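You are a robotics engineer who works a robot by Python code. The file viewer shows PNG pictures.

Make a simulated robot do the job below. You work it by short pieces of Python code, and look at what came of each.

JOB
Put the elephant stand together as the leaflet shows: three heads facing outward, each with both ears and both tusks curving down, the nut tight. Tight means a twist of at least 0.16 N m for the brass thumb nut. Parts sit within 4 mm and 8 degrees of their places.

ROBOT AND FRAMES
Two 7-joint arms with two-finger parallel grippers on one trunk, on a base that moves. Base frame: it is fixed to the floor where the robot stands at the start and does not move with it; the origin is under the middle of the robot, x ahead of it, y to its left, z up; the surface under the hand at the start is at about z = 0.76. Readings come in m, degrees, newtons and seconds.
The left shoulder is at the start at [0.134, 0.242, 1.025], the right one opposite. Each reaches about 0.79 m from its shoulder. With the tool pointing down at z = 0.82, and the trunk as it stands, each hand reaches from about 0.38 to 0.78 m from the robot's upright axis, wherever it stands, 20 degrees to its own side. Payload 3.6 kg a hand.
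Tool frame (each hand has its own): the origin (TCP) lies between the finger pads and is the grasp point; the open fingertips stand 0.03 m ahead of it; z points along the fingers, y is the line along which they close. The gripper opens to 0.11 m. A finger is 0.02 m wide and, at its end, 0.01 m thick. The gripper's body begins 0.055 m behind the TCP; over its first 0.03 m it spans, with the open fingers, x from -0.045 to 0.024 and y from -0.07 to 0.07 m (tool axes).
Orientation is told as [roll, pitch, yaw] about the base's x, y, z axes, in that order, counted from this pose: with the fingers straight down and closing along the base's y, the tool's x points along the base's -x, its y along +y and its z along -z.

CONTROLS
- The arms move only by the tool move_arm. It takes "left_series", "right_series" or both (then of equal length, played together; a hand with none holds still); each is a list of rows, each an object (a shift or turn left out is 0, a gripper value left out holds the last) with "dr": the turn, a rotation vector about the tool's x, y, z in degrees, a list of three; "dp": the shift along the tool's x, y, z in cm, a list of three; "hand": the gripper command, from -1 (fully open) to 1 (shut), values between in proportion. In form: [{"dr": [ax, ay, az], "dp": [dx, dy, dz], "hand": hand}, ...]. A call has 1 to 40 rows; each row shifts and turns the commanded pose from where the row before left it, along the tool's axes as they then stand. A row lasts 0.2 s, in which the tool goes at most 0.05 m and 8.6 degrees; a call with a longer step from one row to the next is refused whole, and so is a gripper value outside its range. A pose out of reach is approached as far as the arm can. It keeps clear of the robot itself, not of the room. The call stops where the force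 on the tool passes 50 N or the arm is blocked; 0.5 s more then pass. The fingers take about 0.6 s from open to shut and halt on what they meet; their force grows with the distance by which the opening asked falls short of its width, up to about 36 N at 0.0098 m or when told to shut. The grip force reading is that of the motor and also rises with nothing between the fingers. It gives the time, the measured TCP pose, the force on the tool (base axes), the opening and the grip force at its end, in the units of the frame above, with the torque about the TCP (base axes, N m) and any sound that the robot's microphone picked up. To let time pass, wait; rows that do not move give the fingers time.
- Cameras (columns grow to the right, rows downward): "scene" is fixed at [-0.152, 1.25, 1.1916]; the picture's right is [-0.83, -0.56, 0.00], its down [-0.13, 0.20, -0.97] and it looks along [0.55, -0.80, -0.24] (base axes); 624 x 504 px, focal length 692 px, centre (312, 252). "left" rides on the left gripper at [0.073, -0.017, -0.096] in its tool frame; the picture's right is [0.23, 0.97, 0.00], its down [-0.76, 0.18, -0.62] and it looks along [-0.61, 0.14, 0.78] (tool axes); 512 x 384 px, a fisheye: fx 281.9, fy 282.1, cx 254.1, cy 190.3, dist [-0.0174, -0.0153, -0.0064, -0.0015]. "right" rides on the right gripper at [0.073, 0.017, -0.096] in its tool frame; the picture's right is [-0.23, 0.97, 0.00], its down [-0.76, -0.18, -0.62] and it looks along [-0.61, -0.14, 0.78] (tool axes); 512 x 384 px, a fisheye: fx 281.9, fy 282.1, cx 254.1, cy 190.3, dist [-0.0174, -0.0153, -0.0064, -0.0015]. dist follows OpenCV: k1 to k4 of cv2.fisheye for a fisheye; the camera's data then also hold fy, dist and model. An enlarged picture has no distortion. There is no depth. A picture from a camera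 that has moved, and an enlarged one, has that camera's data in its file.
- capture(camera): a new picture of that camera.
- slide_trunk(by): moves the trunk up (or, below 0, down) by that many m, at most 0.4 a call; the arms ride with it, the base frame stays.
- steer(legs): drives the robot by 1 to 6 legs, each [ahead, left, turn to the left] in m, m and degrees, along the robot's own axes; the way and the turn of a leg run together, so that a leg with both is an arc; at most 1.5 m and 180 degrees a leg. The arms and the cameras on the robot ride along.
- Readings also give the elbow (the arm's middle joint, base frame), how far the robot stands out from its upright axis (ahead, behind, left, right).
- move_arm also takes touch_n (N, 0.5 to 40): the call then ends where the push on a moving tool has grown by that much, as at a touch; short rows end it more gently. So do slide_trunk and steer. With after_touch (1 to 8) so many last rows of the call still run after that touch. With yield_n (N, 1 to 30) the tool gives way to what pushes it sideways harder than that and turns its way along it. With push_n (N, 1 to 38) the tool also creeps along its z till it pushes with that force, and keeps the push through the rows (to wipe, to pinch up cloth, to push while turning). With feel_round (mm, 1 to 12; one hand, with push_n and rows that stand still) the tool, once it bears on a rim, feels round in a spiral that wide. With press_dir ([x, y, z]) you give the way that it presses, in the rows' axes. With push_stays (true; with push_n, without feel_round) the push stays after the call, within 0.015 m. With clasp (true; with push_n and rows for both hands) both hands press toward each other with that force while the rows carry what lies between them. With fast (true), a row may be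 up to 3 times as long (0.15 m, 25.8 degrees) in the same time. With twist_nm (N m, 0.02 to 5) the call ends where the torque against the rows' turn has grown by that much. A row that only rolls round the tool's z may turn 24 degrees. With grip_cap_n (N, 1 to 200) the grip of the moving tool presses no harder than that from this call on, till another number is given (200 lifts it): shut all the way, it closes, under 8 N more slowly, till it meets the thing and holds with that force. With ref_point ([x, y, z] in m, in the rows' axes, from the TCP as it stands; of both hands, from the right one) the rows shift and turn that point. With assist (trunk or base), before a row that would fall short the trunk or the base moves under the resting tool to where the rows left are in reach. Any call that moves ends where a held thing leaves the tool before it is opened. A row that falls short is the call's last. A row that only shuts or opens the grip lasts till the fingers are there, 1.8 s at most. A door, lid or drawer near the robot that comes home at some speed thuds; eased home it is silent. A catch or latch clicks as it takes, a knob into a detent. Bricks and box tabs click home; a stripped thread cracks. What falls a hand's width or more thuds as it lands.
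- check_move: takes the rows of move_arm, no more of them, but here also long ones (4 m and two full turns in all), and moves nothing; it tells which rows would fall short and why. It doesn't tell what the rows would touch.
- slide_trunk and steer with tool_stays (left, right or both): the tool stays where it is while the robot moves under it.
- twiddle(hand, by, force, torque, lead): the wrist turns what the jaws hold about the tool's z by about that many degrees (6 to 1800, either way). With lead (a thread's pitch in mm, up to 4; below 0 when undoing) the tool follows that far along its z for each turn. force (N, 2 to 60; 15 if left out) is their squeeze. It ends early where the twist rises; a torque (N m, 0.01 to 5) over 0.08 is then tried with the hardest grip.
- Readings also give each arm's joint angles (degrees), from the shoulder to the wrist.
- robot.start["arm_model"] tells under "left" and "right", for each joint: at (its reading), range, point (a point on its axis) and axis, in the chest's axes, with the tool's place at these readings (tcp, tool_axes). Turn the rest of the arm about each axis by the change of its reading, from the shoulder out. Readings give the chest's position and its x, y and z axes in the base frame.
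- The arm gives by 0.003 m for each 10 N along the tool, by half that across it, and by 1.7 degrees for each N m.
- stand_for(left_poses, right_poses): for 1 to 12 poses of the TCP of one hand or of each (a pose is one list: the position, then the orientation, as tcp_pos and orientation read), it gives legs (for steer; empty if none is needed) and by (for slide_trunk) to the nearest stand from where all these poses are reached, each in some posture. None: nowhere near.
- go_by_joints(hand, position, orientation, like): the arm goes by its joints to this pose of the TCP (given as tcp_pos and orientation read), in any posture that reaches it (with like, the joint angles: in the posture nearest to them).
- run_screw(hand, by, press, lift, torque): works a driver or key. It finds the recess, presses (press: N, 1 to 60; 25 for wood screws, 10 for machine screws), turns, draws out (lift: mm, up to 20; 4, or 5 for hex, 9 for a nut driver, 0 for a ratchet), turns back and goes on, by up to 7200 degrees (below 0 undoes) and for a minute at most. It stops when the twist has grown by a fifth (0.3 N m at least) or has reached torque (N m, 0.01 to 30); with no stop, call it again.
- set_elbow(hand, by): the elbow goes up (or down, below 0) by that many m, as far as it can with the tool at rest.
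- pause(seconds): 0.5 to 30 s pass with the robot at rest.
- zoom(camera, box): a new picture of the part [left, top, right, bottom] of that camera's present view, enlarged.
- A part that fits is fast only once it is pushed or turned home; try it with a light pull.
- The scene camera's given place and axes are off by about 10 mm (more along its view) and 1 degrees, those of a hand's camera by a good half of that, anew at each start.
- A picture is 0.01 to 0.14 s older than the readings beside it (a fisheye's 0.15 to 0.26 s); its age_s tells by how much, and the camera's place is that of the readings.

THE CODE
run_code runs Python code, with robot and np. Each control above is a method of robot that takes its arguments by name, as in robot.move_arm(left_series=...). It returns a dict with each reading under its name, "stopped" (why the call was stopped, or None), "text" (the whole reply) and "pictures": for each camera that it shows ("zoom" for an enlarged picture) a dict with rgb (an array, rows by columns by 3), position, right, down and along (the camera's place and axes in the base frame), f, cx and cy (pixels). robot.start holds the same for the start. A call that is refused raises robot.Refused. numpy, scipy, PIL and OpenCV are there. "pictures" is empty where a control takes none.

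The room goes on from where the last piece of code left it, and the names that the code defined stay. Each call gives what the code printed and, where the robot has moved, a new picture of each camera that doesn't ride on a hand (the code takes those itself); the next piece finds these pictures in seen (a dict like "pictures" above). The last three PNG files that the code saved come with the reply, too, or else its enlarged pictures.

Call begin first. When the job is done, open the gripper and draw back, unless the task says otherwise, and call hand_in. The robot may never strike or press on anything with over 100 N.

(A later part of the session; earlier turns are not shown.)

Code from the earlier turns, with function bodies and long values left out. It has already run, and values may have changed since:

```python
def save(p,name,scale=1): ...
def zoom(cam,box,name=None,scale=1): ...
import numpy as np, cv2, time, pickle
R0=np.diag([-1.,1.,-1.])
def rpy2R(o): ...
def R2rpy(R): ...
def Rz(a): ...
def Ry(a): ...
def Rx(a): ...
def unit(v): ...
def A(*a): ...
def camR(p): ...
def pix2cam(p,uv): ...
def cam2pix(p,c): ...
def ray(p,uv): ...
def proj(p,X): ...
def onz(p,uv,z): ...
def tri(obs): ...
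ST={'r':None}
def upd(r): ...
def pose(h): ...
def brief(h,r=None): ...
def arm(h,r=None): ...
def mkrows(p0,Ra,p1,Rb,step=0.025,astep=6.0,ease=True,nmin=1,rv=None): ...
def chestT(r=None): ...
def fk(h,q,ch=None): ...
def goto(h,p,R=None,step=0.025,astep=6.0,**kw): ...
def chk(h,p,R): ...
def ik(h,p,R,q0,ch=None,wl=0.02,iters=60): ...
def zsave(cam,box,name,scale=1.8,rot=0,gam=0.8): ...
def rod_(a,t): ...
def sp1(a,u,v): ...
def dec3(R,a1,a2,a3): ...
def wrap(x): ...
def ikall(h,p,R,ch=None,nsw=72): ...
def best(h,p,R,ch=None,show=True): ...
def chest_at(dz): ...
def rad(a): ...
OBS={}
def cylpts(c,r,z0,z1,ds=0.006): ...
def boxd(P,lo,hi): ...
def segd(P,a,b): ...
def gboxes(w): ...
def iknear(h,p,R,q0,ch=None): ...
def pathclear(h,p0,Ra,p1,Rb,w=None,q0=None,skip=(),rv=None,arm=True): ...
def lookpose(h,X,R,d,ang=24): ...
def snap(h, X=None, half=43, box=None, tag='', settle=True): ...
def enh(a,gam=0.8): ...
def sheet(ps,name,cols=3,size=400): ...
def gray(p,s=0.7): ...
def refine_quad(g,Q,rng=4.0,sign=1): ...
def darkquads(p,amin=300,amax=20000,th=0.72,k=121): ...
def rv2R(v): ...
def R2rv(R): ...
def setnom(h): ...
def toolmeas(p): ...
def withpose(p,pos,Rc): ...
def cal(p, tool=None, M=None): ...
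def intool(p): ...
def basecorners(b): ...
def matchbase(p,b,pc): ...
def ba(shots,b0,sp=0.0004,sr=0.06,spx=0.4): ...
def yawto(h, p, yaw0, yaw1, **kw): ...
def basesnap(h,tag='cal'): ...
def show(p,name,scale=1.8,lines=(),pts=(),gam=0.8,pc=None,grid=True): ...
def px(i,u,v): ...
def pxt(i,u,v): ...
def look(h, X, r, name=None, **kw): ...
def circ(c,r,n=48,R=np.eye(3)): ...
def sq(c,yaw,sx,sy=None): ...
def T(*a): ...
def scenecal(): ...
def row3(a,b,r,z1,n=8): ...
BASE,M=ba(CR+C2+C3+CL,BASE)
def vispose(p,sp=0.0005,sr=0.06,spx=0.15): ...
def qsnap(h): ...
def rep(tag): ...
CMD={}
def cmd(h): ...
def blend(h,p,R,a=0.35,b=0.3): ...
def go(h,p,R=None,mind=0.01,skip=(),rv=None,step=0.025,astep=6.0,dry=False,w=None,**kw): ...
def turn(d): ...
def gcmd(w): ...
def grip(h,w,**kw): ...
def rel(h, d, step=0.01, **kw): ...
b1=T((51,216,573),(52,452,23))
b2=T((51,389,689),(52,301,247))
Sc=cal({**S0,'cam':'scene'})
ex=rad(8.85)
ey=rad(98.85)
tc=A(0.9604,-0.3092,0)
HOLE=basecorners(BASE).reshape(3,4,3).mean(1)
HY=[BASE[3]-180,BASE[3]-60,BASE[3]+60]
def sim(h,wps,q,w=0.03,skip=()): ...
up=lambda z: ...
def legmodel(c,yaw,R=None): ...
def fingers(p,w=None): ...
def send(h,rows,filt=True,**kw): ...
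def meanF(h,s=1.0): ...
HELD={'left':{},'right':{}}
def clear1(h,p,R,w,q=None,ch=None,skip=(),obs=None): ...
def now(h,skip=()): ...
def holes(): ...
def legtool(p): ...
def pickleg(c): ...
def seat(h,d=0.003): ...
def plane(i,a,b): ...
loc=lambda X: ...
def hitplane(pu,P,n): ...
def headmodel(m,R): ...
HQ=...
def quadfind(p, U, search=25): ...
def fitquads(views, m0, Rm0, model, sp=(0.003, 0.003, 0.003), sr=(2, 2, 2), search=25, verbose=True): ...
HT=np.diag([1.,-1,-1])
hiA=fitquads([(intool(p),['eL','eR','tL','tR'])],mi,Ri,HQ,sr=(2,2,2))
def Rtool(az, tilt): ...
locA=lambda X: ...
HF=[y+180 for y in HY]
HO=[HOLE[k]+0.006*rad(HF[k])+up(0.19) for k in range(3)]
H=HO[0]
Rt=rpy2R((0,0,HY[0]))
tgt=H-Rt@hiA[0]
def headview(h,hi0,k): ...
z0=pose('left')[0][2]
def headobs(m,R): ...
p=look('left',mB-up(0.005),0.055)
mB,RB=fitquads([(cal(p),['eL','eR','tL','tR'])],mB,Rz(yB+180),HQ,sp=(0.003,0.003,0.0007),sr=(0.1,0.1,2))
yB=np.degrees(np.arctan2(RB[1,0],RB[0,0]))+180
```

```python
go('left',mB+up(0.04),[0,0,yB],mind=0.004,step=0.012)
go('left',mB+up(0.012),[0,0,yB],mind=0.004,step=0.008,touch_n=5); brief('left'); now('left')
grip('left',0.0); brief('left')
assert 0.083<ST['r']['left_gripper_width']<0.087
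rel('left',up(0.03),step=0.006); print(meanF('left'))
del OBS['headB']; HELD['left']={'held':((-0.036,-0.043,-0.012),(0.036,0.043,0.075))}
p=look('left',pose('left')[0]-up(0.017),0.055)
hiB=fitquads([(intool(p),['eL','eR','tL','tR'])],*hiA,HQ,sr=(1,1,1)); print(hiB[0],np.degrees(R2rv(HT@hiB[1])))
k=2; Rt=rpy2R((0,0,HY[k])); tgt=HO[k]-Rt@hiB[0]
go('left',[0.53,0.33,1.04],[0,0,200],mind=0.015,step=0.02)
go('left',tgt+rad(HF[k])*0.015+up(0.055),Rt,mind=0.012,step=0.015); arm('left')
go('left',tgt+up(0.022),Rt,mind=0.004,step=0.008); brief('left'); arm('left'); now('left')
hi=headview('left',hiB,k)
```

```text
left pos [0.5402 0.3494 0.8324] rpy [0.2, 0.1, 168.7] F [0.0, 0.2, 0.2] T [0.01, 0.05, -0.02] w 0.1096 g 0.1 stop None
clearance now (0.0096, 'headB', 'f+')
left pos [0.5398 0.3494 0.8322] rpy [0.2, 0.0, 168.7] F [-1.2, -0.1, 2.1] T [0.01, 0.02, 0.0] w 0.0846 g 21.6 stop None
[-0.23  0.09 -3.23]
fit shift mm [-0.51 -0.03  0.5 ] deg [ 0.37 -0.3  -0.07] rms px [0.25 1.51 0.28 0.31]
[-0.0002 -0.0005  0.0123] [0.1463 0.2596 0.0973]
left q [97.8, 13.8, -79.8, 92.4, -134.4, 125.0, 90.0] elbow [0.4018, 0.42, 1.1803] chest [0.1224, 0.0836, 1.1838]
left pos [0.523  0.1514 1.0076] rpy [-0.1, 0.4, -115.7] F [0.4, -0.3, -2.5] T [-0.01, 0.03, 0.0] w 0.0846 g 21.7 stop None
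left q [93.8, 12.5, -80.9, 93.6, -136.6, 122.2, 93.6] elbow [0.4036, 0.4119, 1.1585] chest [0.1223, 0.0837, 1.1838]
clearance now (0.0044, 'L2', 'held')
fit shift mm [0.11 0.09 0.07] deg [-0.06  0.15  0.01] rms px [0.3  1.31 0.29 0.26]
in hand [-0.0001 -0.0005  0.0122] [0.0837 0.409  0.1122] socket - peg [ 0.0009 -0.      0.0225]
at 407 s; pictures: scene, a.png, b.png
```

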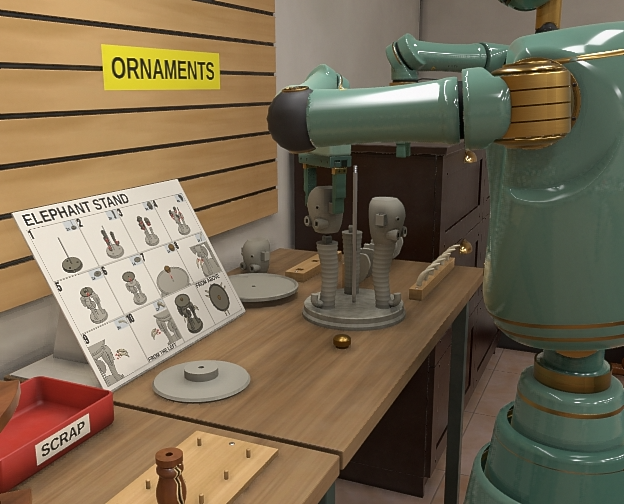

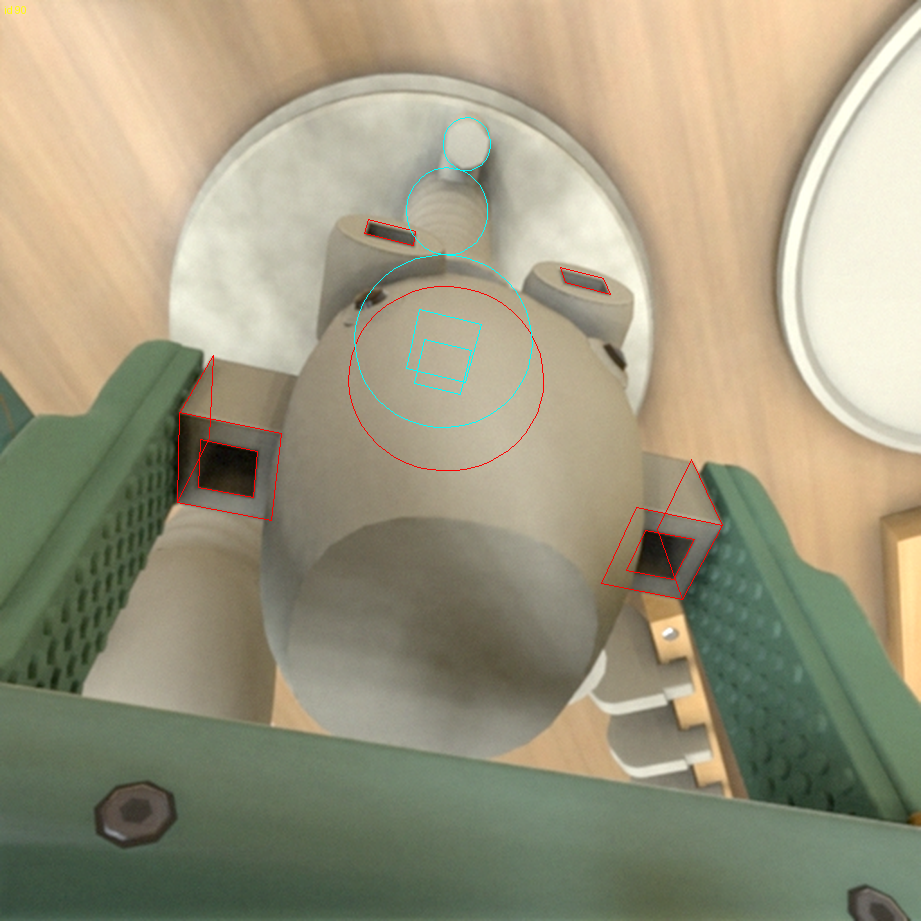

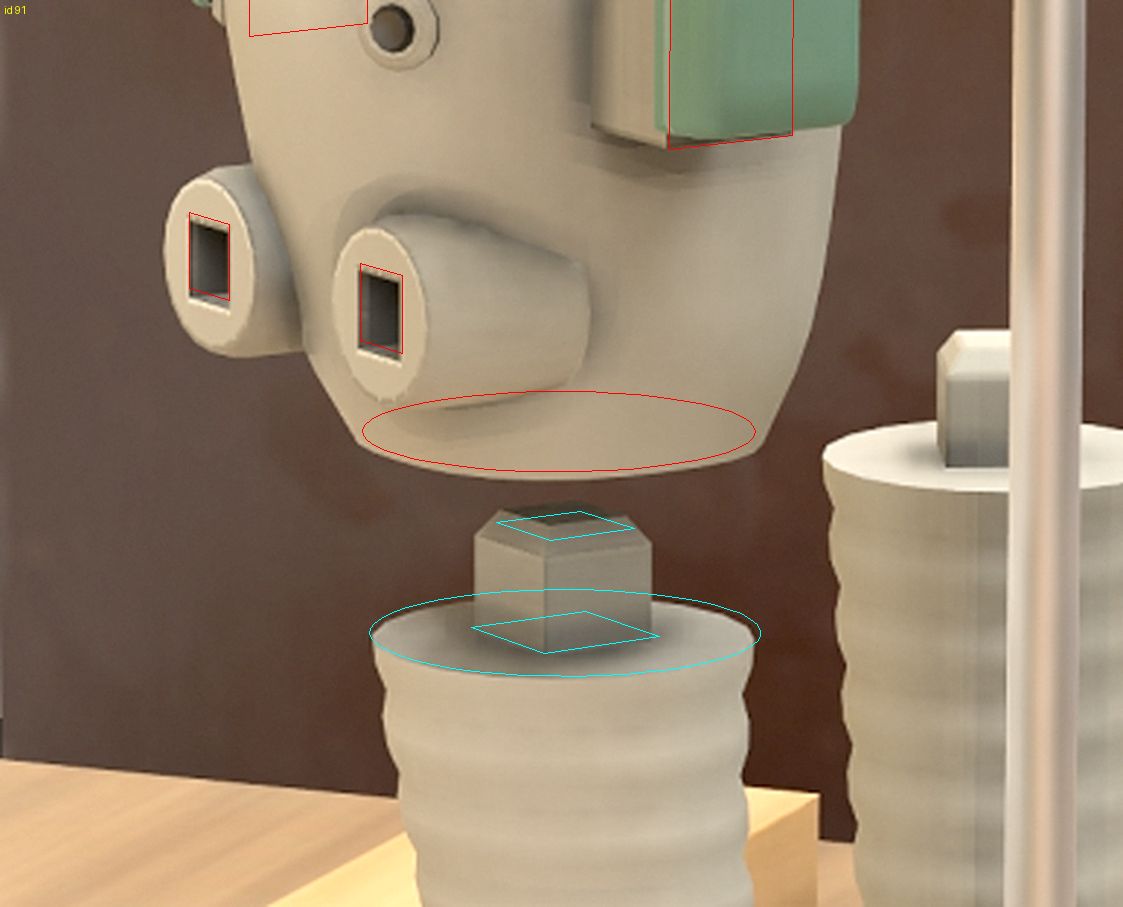

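```python
z0=pose('left')[0][2]
r=rel('left',A(-0.0004,0,-0.0245),step=0.002,touch_n=7); brief('left'); print(meanF('left'),'went',z0-pose('left')[0][2])
assert pose('left')[0][2]<0.9885
seat('left',0.004); grip('left',0.104); HELD['left']={}
OBS['H2']=headobs(HO[2],Rz(HF[2]))
rel('left',up(0.06),step=0.01)
go('left',[0.53,0.22,1.10],[0,0,230],mind=0.008)
go('left',[0.45,0.45,1.20],[0,0,90],mind=0.02)
s=look('scene',A(*BASE[:2],0.94),0.11); show(s,'b.png',lines=headmodel(HO[0],Rz(HF[0]))+headmodel(HO[2],Rz(HF[2])))
mC=A(0.8468,-0.0505,0.82); yC=259.5
print('shoulder',fk('right',ST['r']['right_joint angles'])[2][1])
def chest_for(x,y,hd,dz):
    c,R=chest_at(dz); return A(x,y,0)+Rz(hd)@c,Rz(hd)@R
for st in [(0.071,0.076,9,0.15),(0.09,0.08,9,0.15),(0.071,0.076,9,0.05),(0.071,0.076,9,0.0),(0.075,0.08,25,0.1),(0.075,0.08,40,0.15)]:
    ch=chest_for(*st); print(st,'shoulder',ch[0]+ch[1]@A(0.0193,-0.2417,0))
    for yy in (yC,yC-180):
        print(' yaw',yy); best('right',mC+up(0.012),(0,0,yy),ch)
```

```text
touch: stopped in row 15 (left hand
left pos [0.524  0.152  0.9861] rpy [-0.1, 0.3, -115.7] F [-0.1, 0.0, -1.5] T [-0.04, 0.07, -0.01] w 0.0846 g 21.8 stop stopped in row 15 (left hand): the force on the tool changed by as much as was asked; the commanded pose now lies on the row's line, as far along as the tool got
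[-0.45  0.02 -1.27] went 0.021700000000000053
pressed [0.5237 0.1521 0.986 ] [-0.36  1.95  8.69]
shoulder [ 0.1806 -0.1514  1.1807]
(0.071, 0.076, 9, 0.15) shoulder [ 0.183 -0.151  1.179]
 yaw 259.5
 yaw 79.5
(0.09, 0.08, 9, 0.15) shoulder [ 0.202 -0.147  1.179]
 yaw 259.5
 yaw 79.5
(0.071, 0.076, 9, 0.05) shoulder [ 0.2214 -0.1449  1.0769]
 yaw 259.5
 yaw 79.5
(0.071, 0.076, 9, 0.0) shoulder [ 0.2405 -0.1419  1.0258]
 yaw 259.5
 yaw 79.5
(0.075, 0.08, 25, 0.1) shoulder [ 0.2628 -0.0991  1.128 ]
 yaw 259.5
   S+W+ [  77   17   16   29  134  116 -116] m 27 el [ 0.56 -0.07  1.03]
   S+W- [  76   19    6   29   41 -116  145] m 27 el [ 0.56 -0.08  1.03]
 yaw 79.5
   S+W+ [ 77  17  16  29 134 116  65] m 27 el [ 0.56 -0.07  1.03]
   S+W- [  83   32  -55   29   94 -105  -28] m 27 el [ 0.57 -0.12  1.05]
(0.075, 0.08, 40, 0.15) shoulder [ 0.2879 -0.0569  1.179 ]
 yaw 259.5
   S+W+ [  60   25   43   42  121  117 -126] m 40 el [ 0.56 -0.03  1.02]
   S+W- [  61   24   47   42   14 -116  130] m 40 el [ 0.56 -0.02  1.03]
 yaw 79.5
   S+W+ [ 60  25  43  42 121 117  55] m 40 el [ 0.56 -0.03  1.02]
   S+W- [  57   51  -32   42   89 -104  -27] m 40 el [ 0.57 -0.12  1.06]
at 426 s; pictures: scene, b.png
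```

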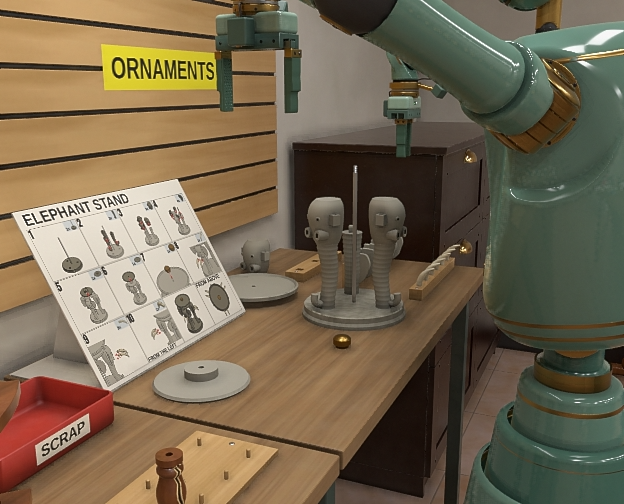

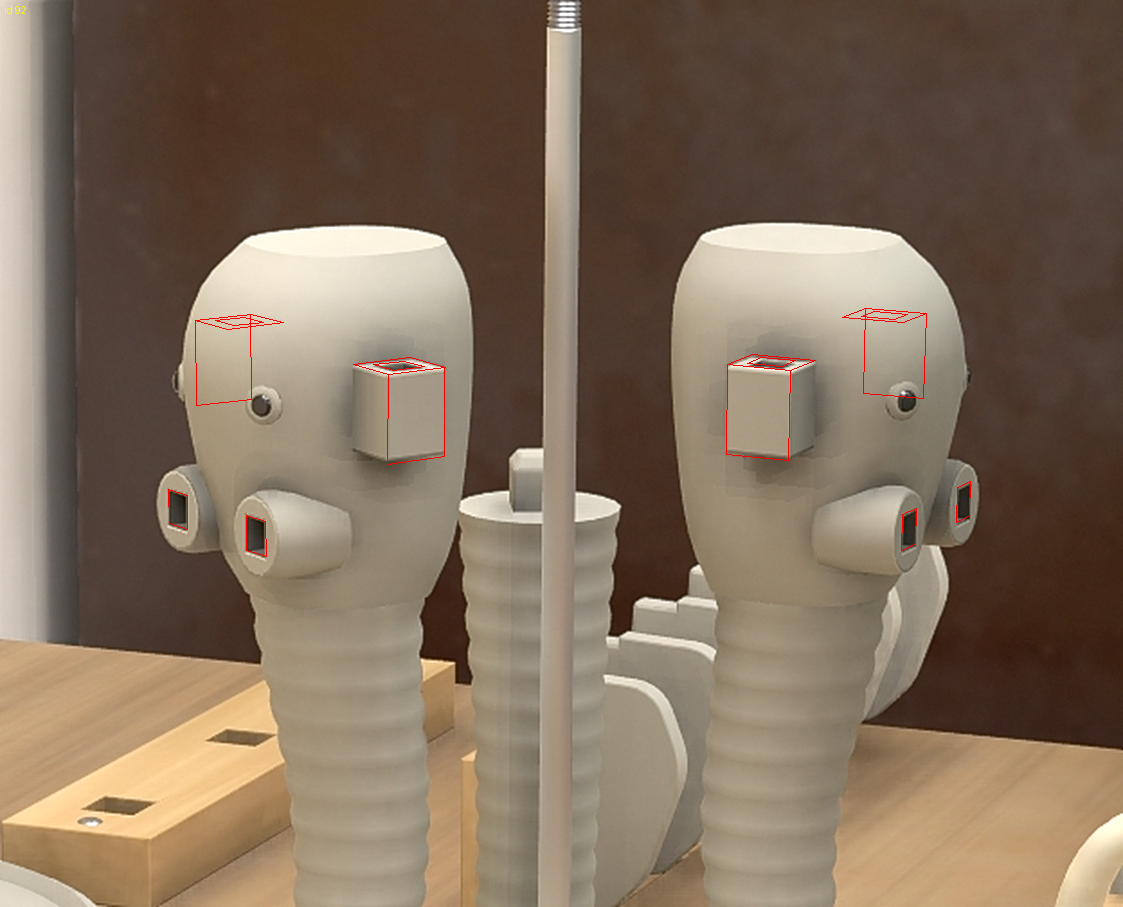

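```python
n1,k1=plane(16,(457,915),(775,765)); n2,k2=plane(54,(0,388),(354,263))
for yy in (-0.1,0.0,0.2):
    Pw=np.linalg.solve(np.array([n1,n2,ey]),A(k1,k2,ey@A(0.93,yy,0))); print(Pw,'behind table edge',(Pw-tc)@ex)
o,d=ray(*px(54,354,263)); print('panel corner',o+d*((Pw-o)@ex)/(d@ex))
print('table back edge',[(onz(*px(17,*u),0.76)-tc)@ex for u in [(876,100),(884,600)]],'head C from edge',(mC-tc)@ex)
Sx=cal({**seen['scene'],'cam':'scene'}); rb=A(*ST['r']['robot x, y, heading'][:2],0)
def sil(S,uvs,rb):
    for uv in uvs:
        o,d=ray(S,A(*uv)); n=unit(A(d[1],-d[0],0)); t=((rb-o)[:2]@d[:2])/(d[:2]@d[:2]); print(uv,'z %.3f'%(o+t*d)[2],'dist %.3f'%abs(n@(o-rb)),'dir',np.degrees(np.arctan2(-n[1],-n[0])).round())
sil(Sx,[(485,150),(485,200),(484,290),(490,320),(505,342),(530,360),(517,395),(492,450),(465,490)],rb)
for uv in [(341,454),(487,269)]: print('edge',(onz(Sc,A(*uv),0.76)-rb)@ex)
p=snap('left',box=[200,0,512,260]); show(p,'a.png')
```

```text
[ 0.9337 -0.0994  0.86  ] behind table edge 0.00592923205032753
[ 0.9189 -0.0017  0.8605] behind table edge 0.006336906820238461
[0.8893 0.1937 0.8617] behind table edge 0.007152256360059974
panel corner [ 0.9694 -0.3207  0.8578]
table back edge [np.float64(-0.0034152102505800477), np.float64(-0.003262569735330589)] head C from edge -0.07244701363646523
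(485, 150) z 1.102 dist 0.164 dir 19.0
(485, 200) z 1.018 dist 0.159 dir 19.0
(484, 290) z 0.861 dist 0.153 dir 18.0
(490, 320) z 0.806 dist 0.140 dir 18.0
(505, 342) z 0.767 dist 0.112 dir 16.0
(530, 360) z 0.737 dist 0.068 dir 14.0
(517, 395) z 0.669 dist 0.086 dir 15.0
(492, 450) z 0.556 dist 0.123 dir 17.0
(465, 490) z 0.471 dist 0.167 dir 19.0
edge 0.2408866025354983
edge 0.23381366777020404
at 427 s; pictures: scene, a.png
```

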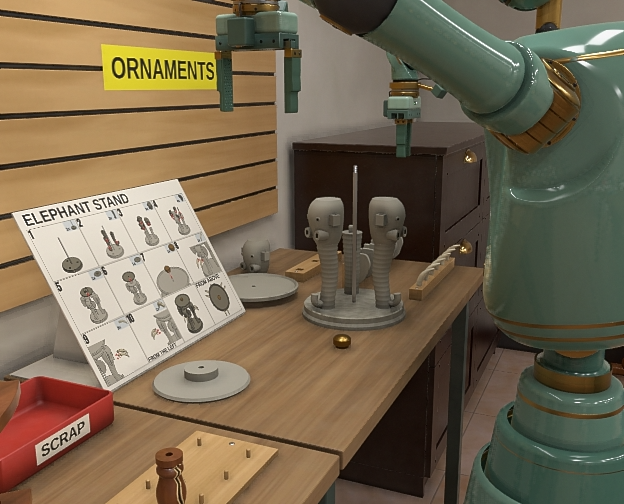

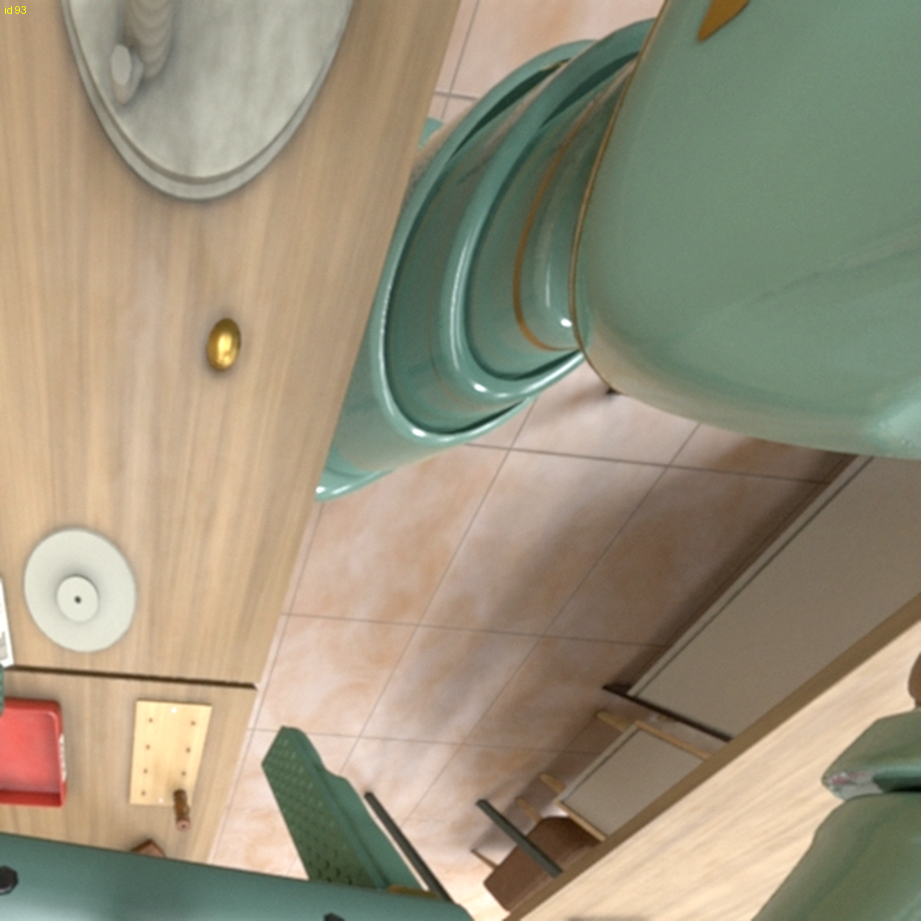

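```python
def boxlines(lo,hi,p,R,col=(255,0,0)):
    c=np.array([[x,y,z] for x in (lo[0],hi[0]) for y in (lo[1],hi[1]) for z in (lo[2],hi[2])])@R.T+p
    return [(c[[i,j]],col) for i in range(8) for j in range(i) if bin(i^j).count('1')==1]
def griplines(p,R,w): return sum([boxlines(lo,hi,p,R) for lo,hi in gboxes(w).values()],[])
OBS['wall']=np.array([tc+0.006*ex+ey*s+A(0,0,z) for s in np.arange(-0.02,1.1,0.015) for z in np.arange(0.86,1.4,0.015)])
go('left',[0.45,0.42,1.10],[0,0,125],mind=0.02); grip('left',0.098)
p,R=pose('left'); s=look('scene',p+up(0.10),0.15); show(s,'a.png',lines=griplines(p,R,0.098))
p,R=pose('right'); s=look('scene',p+up(0.10),0.15); show(s,'b.png',lines=griplines(p,R,0.026))
```

```text
at 430 s; pictures: scene, a.png, b.png
```

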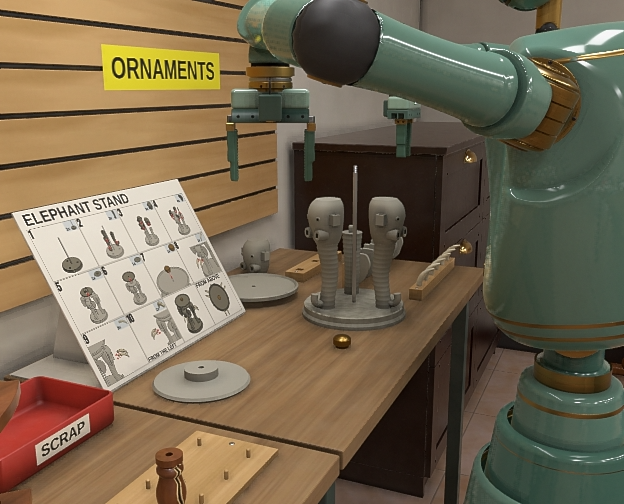

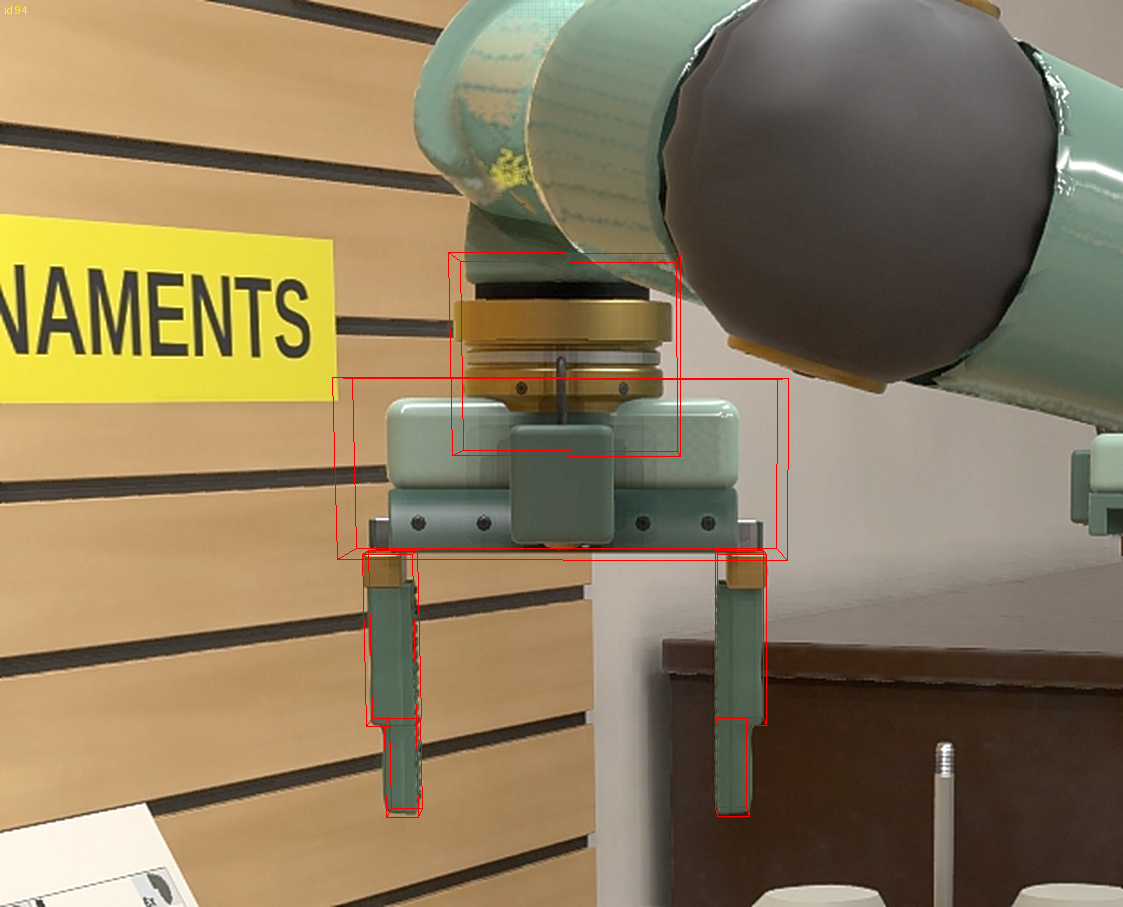

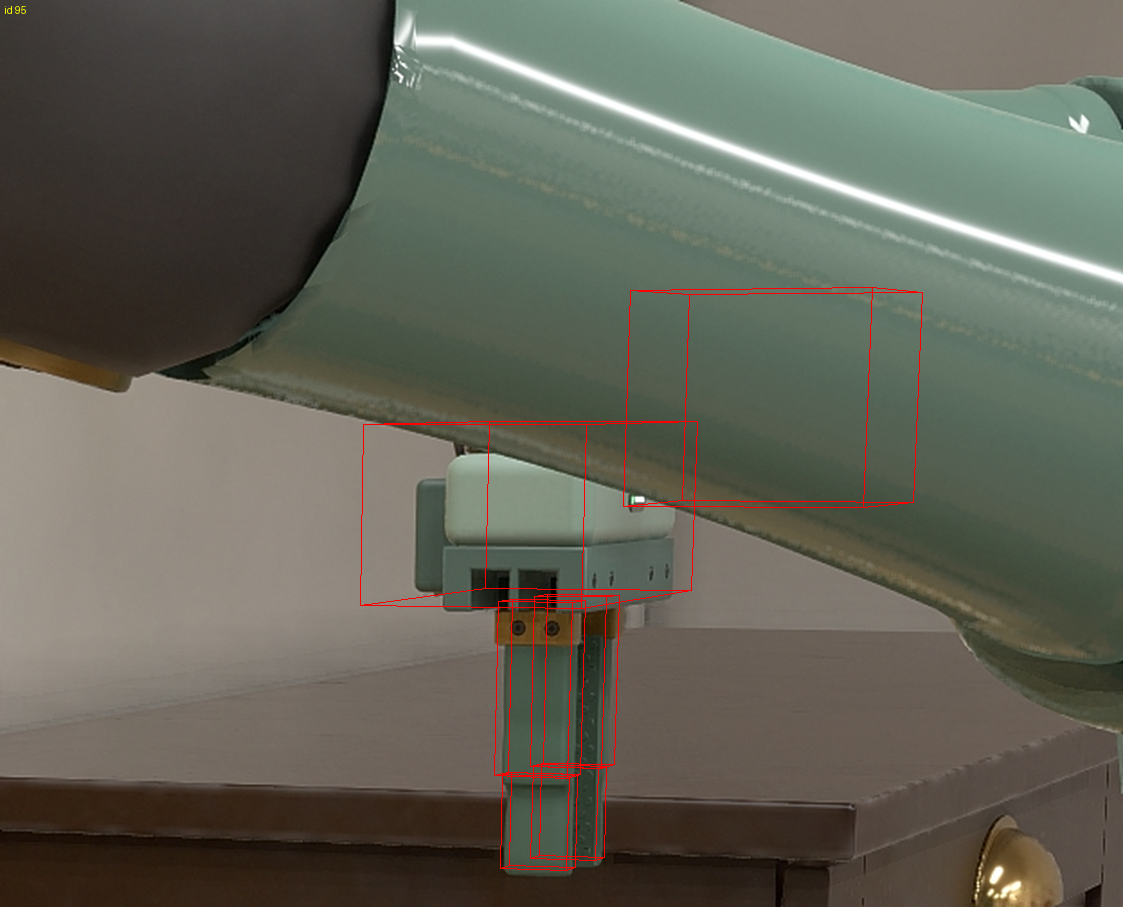

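```python
def gboxes(w):
    return {'f+':((-0.0105,w/2,0.0),(0.0105,w/2+0.0105,0.031)),'f-':((-0.0105,-w/2-0.0105,0.0),(0.0105,-w/2,0.031)),
            'F+':((-0.012,w/2,-0.066),(0.012,w/2+0.016,0.0)),'F-':((-0.012,-w/2-0.016,-0.066),(0.012,-w/2,0.0)),
            'body':((-0.025,-0.057,-0.106),(0.025,0.057,-0.054)),'bump':((-0.046,-0.018,-0.10),(-0.02,0.018,-0.054)),'cam':((0.03,-0.036,-0.15),(0.105,0.041,-0.085))}
def drive(x,y,hd,**kw):
    x0,y0,h0=ST['r']['robot x, y, heading']; d=Rz(-h0)@A(x-x0,y-y0,0)
    legs=[[float(d[0]),float(d[1]),0.0]] if np.linalg.norm(d)>0.004 else []
    if abs(hd-h0)>0.5: legs.append([0.0,0.0,float(hd-h0)])
    r=upd(robot.steer(legs=legs,**kw)); CMD.clear(); print('robot',r['robot x, y, heading'],r['stopped']); return r
go('left',[0.42,0.42,1.16],[0,0,90],mind=0.02)
go('right',[0.52,-0.18,1.14],[0,0,0],mind=0.02)
drive(0.10,0.03,32); brief('right'); arm('right'); brief('left')
# lean 2.5 degrees away from the wall
RC=Rz(yC)@Rx(2.5)@R0; print('tool z',RC[:,2],'along wall normal',RC[:,2]@ex)
```

```text
robot [0.0996, 0.0295, 31.2] None
right pos [ 0.6132 -0.0363  1.1409] rpy [0.3, 0.1, 22.6] F [0.2, -0.3, -0.3] T [0.03, 0.02, -0.01] w 0.0261 g 0.0 stop None
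right q [145.0, 65.0, -116.7, 114.8, 154.1, -119.4, 96.1] elbow [0.5282, -0.3099, 1.2842] chest [0.1454, 0.0567, 1.1838]
left pos [0.2905 0.4805 1.1593] rpy [-0.2, 0.0, 112.5] F [-0.9, 0.8, 0.3] T [0.02, -0.01, 0.0] w 0.0979 g 0.1 stop None
tool z [ 0.0429 -0.0079 -0.999 ] along wall normal 0.041155422566652215
at 436 s; pictures: scene
```

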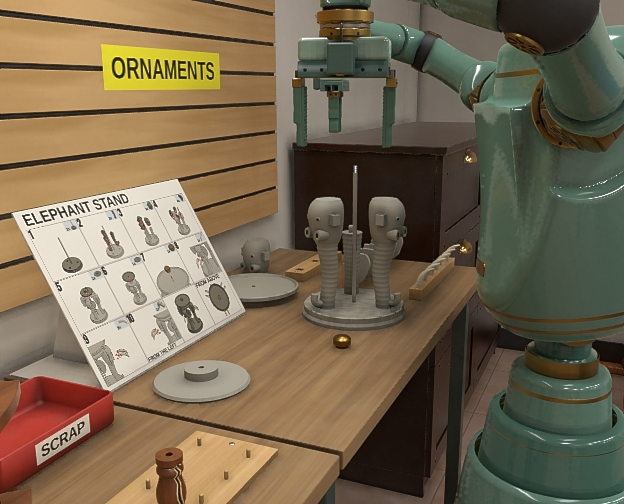

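```python
OBS['headC']=headobs(mC,Rz(yC+180))
q=np.array(ST['r']['right_joint angles'])
sim('right',[pose('right'),(A(0.78,-0.06,0.98),(0,0,0)),(A(0.825,-0.052,0.91),Rz(-60)@R0),(mC+up(0.07)-ex*0.006,RC),(mC+up(0.012),RC)],q,w=0.1)
best('right',mC+up(0.07),RC); best('right',mC+up(0.012),RC)
```

```text
[ 0.78 -0.06  0.98] [0. 0. 0.] clr 0.071 ('wall', 'wrist2') True [  97   60  -90   80  124 -108   85] [ 0.58 -0.26  1.18]
[ 0.825 -0.052  0.91 ] [  0.   0. -60.] clr 0.025 ('wall', 'wrist2') True [  85   50  -81   59  115 -101  132] [ 0.59 -0.22  1.13]
[ 0.8409 -0.0514  0.89  ] [   2.    0. -101.] clr 0.015 ('wall', 'cam') True [ 84  47 -83  54 111 -95 167] [ 0.59 -0.2   1.13]
[ 0.8468 -0.0505  0.832 ] [   2.    0. -101.] clr 0.005 ('headC', 'f-') True [ 77  41 -78  42 105 -89 159] [ 0.59 -0.17  1.09]
   S+W+ [  91   46  -97   51 -114   89  -69] m 49 el [ 0.59 -0.19  1.14]
   S+W- [  68    7   39   51   13 -125  140] m 30 el [ 0.55 -0.04  1.04]
   S+W+ [  87   41 -104   42 -104   79  -69] m 40 el [ 0.59 -0.17  1.12]
   S+W- [  63   11   34   42   15 -113  138] m 34 el [ 0.55 -0.07  1.03]
at 436 s; pictures: none, as the robot has not moved
```

```python
go('right',[0.78,-0.06,0.98],[0,0,0],mind=0.02); arm('right')
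grip('right',0.104)
go('right',[0.815,-0.054,0.92],[0,0,-60],mind=0.015,step=0.015); arm('right')
go('right',mC+up(0.07)-ex*0.012,RC,mind=0.01,step=0.01); arm('right'); brief('right'); now('right')
p=look('right',mC-up(0.005),0.055)
mC,RCh=fitquads([(cal(p),['eL','eR','tL','tR'])],mC,Rz(yC+180),HQ,sp=(0.003,0.003,0.0007),sr=(0.1,0.1,2)); yC=np.degrees(np.arctan2(RCh[1,0],RCh[0,0]))+180; print(mC,yC)
show(p,'a.png',lines=headmodel(mC,RCh)+fingers(p))
s=look('scene',pose('right')[0]+up(0.07),0.17); show(s,'b.png')
```

```text
right q [114.3, 58.1, -116.1, 79.6, 128.8, -94.7, 78.5] elbow [0.5774, -0.2571, 1.217] chest [0.1453, 0.0571, 1.1838]
right q [108.8, 50.3, -122.5, 65.4, 131.2, -83.6, 125.7] elbow [0.5917, -0.2163, 1.1981] chest [0.1454, 0.0575, 1.1797]
right q [103.2, 46.0, -122.4, 57.0, 130.0, -78.3, 161.1] elbow [0.5947, -0.1928, 1.1829] chest [0.1452, 0.0584, 1.1814]
right pos [ 0.834  -0.0522  0.8905] rpy [2.1, -0.1, -100.6] F [-0.4, -0.1, 0.3] T [0.0, 0.0, -0.02] w 0.1038 g 0.0 stop None
clearance now (0.0208, 'headC', 'f+')
fit shift mm [-1.4   0.44 -0.24] deg [ 0.03  0.19 -0.46] rms px [0.32 0.34 0.38 0.44]
[ 0.8461 -0.0518  0.8198] 259.04267978934644
at 446 s; pictures: scene, a.png, b.png
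```

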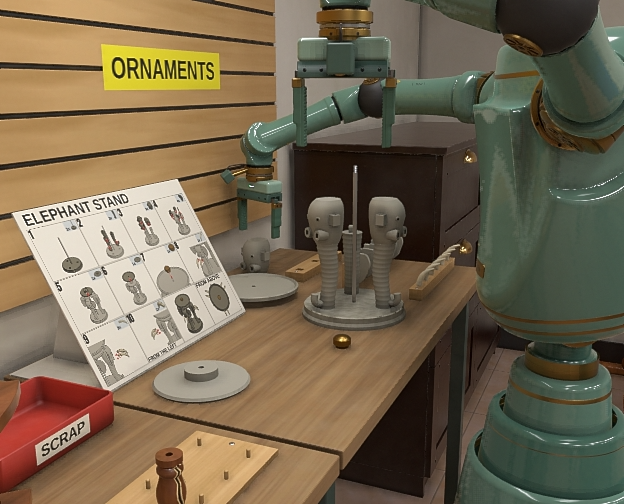

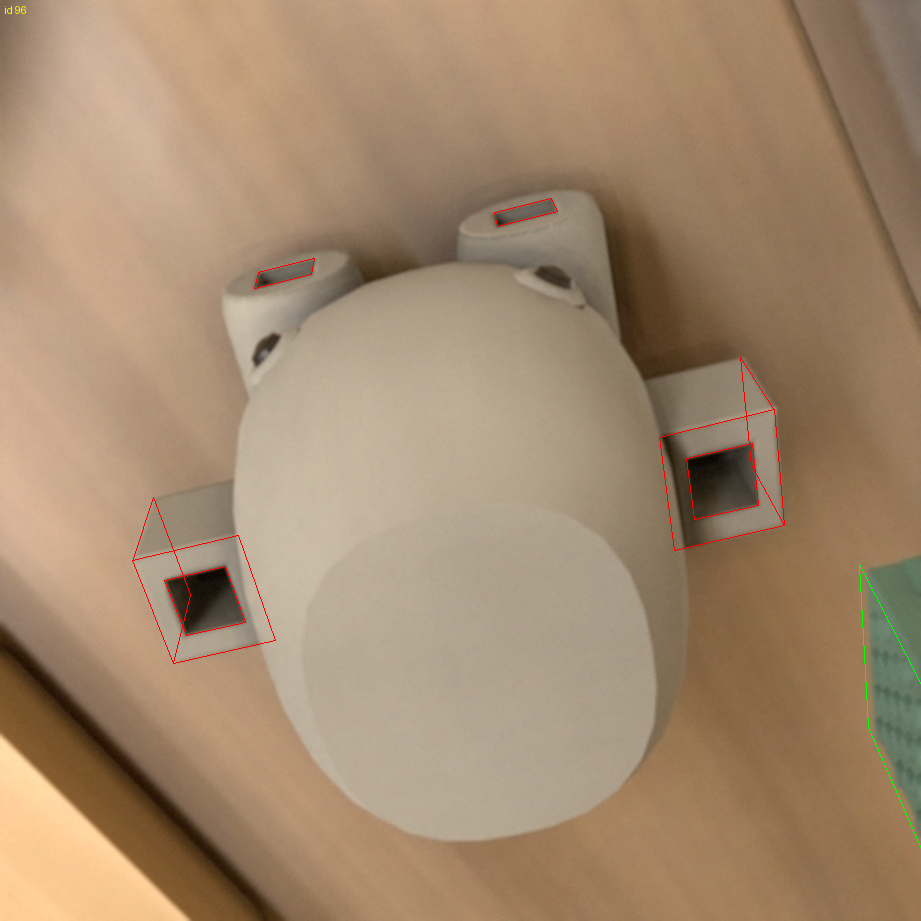

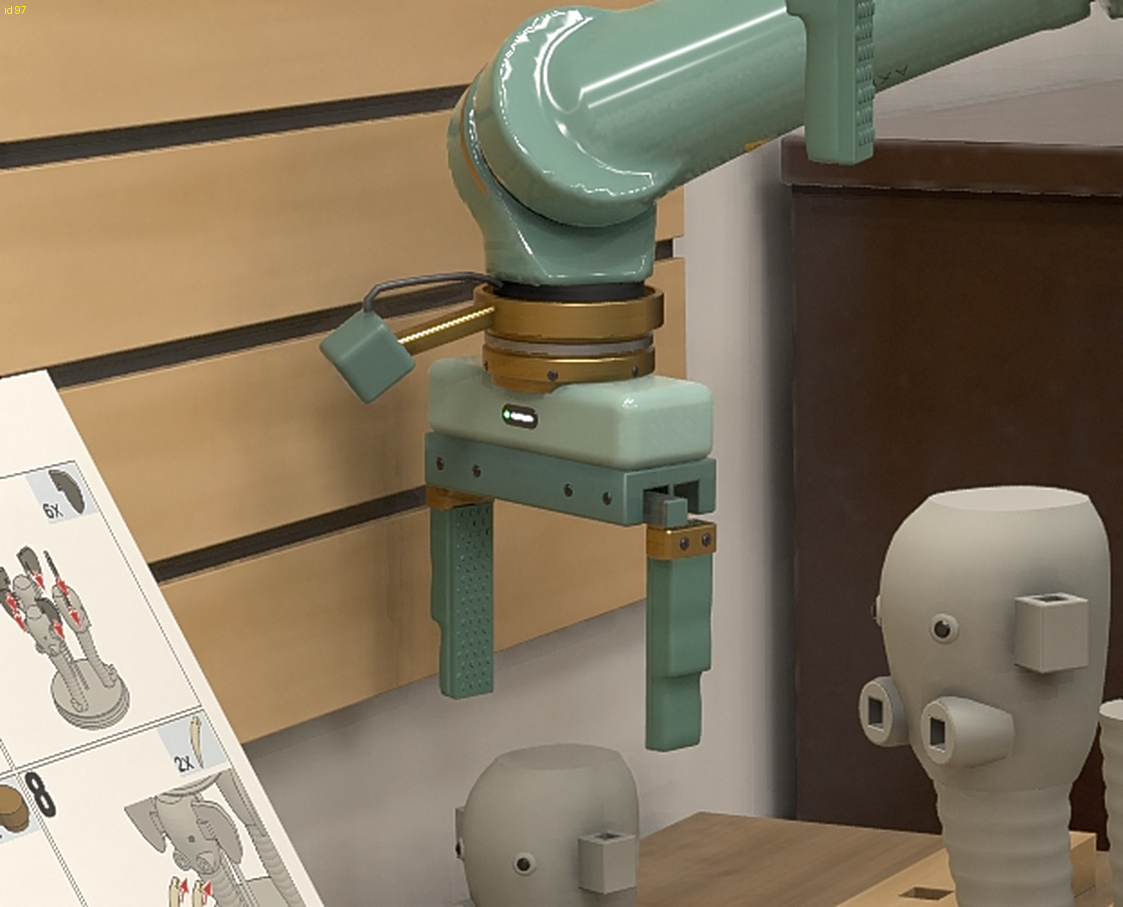

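```python
OBS['headC']=headobs(mC,Rz(yC+180)); RC=Rz(yC)@Rx(2.0)@R0
tgt=mC-up(0.01)-RC@A(0,0,0.022)
go('right',tgt+up(0.035)-ex*0.002,RC,mind=0.004,step=0.006,touch_n=5); brief('right')
assert not ST['r']['stopped']
go('right',tgt,RC,mind=0.003,step=0.006,touch_n=5); brief('right'); now('right')
assert not ST['r']['stopped']
grip('right',0.0,grip_cap_n=25); brief('right')
assert 0.083<ST['r']['right_gripper_width']<0.087
rel('right',up(0.008),step=0.004); rel('right',up(0.03)-ex*0.02,step=0.006); print(meanF('right'))
del OBS['headC']; HELD['right']={'held':((-0.036,-0.043,-0.012),(0.036,0.043,0.075))}
p=look('right',pose('right')[0]-up(0.017),0.055)
hiC=fitquads([(intool(p),['eL','eR','tL','tR'])],*hiA,HQ,sr=(1,1,1)); print(hiC[0],np.degrees(R2rv(HT@hiC[1])))
show(p,'a.png',lines=headmodel(*hiC),pc=intool(p))
```

```text
right pos [ 0.8439 -0.0519  0.8675] rpy [2.0, -0.2, -101.2] F [0.6, 0.9, 0.3] T [-0.03, 0.01, 0.02] w 0.1038 g 0.1 stop None
right pos [ 0.8454 -0.0516  0.8303] rpy [2.0, -0.2, -101.1] F [0.3, -0.3, -0.6] T [-0.03, -0.02, 0.03] w 0.1038 g 0.2 stop None
clearance now (0.0076, 'headC', 'f+')
right pos [ 0.8453 -0.0515  0.8303] rpy [2.1, 0.0, -101.2] F [-0.7, -0.3, -0.7] T [-0.04, 0.08, 0.0] w 0.0852 g 21.7 stop None
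[-0.06 -0.05 -2.85]
fit shift mm [ 0.67 -0.56  2.06] deg [ 2.17 -0.18 -0.06] rms px [2.36 2.35 0.27 0.35]
[0.001  0.0001 0.0107] [1.9401 0.3768 0.1059]
at 456 s; pictures: scene, a.png
```

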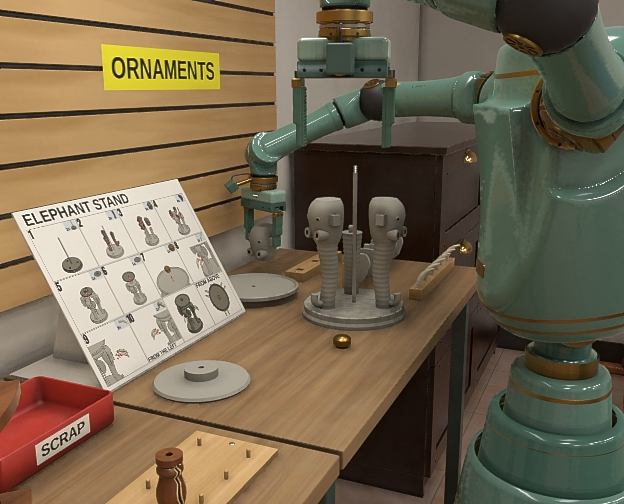

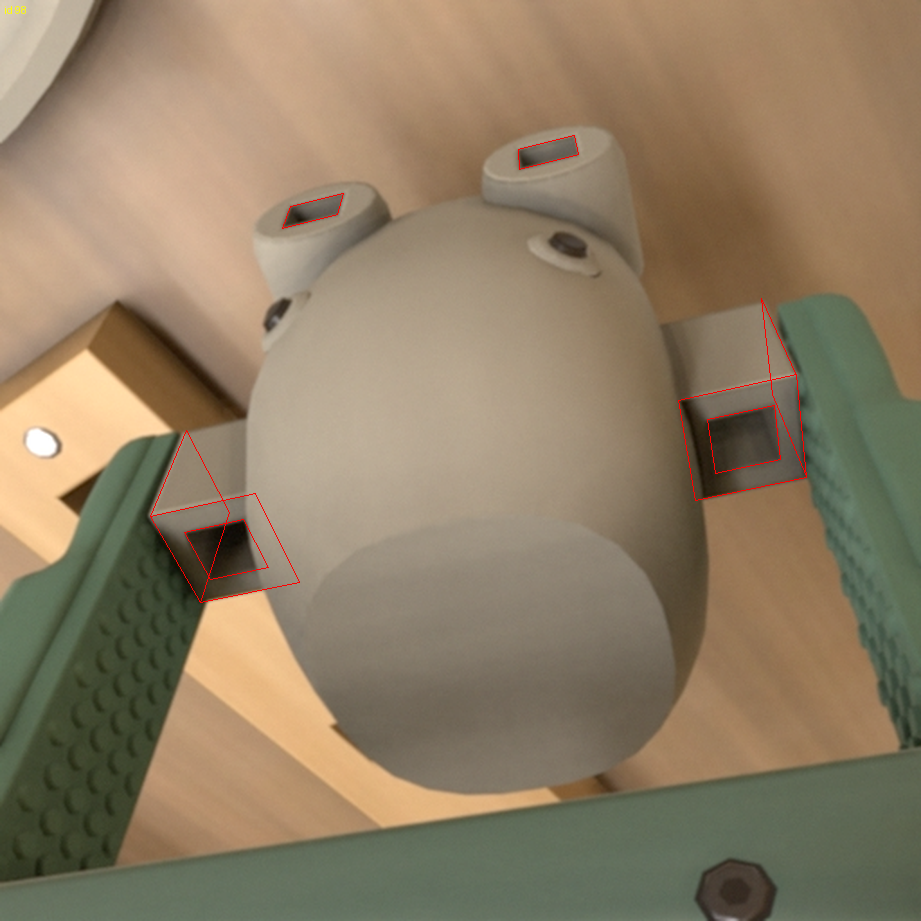

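```python
k=1; Rt=Rz(HF[k])@(hiC[1]@Ry(-0.45)).T; tgt=HO[k]-Rt@hiC[0]; print(R2rpy(Rt),tgt)
go('right',[0.80,-0.06,0.94],[0,0,-60],mind=0.012,step=0.015)
go('right',[0.70,-0.08,1.04],[0,0,40],mind=0.02,step=0.02); arm('right')
go('right',tgt+rad(HF[k])*0.04+up(0.06),Rt,mind=0.012,step=0.015); arm('right')
go('right',tgt+rad(HF[k])*0.003+up(0.04),Rt,mind=0.01,step=0.01); arm('right')
go('right',tgt+up(0.022),Rt,mind=0.003,step=0.008); brief('right'); arm('right'); now('right')
hi=headview('right',hiC,k)
```

```text
[  1.9405  -0.0715 124.1005] [0.5313 0.0331 0.9849]
right q [119.6, 71.7, -105.7, 103.1, 134.3, -113.0, 59.1] elbow [0.5378, -0.3218, 1.2204] chest [0.1449, 0.0576, 1.181]
right q [113.7, 64.0, -95.6, 129.0, 139.5, -113.8, 9.7] elbow [0.5611, -0.2855, 1.2229] chest [0.145, 0.0581, 1.1836]
right q [110.5, 57.8, -96.1, 130.1, 134.4, -109.1, 14.4] elbow [0.5735, -0.2524, 1.2177] chest [0.145, 0.058, 1.1836]
right pos [0.5315 0.0333 1.0074] rpy [2.0, 0.0, 123.9] F [-0.1, 0.3, -3.6] T [-0.02, 0.0, -0.03] w 0.0852 g 21.3 stop None
right q [107.5, 57.4, -96.5, 130.5, 130.3, -107.2, 14.2] elbow [0.5791, -0.2509, 1.2047] chest [0.1451, 0.0581, 1.1836]
clearance now (0.0036, 'L1', 'held')
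fit shift mm [-0.01  0.09  0.18] deg [-0.38 -0.23  0.1 ] rms px [1.48 0.15 0.3  0.34]
in hand [ 0.001  -0.      0.0105] [1.5617 0.1402 0.2069] socket - peg [-0.     -0.0011  0.023 ]
at 471 s; pictures: scene, a.png, b.png
```

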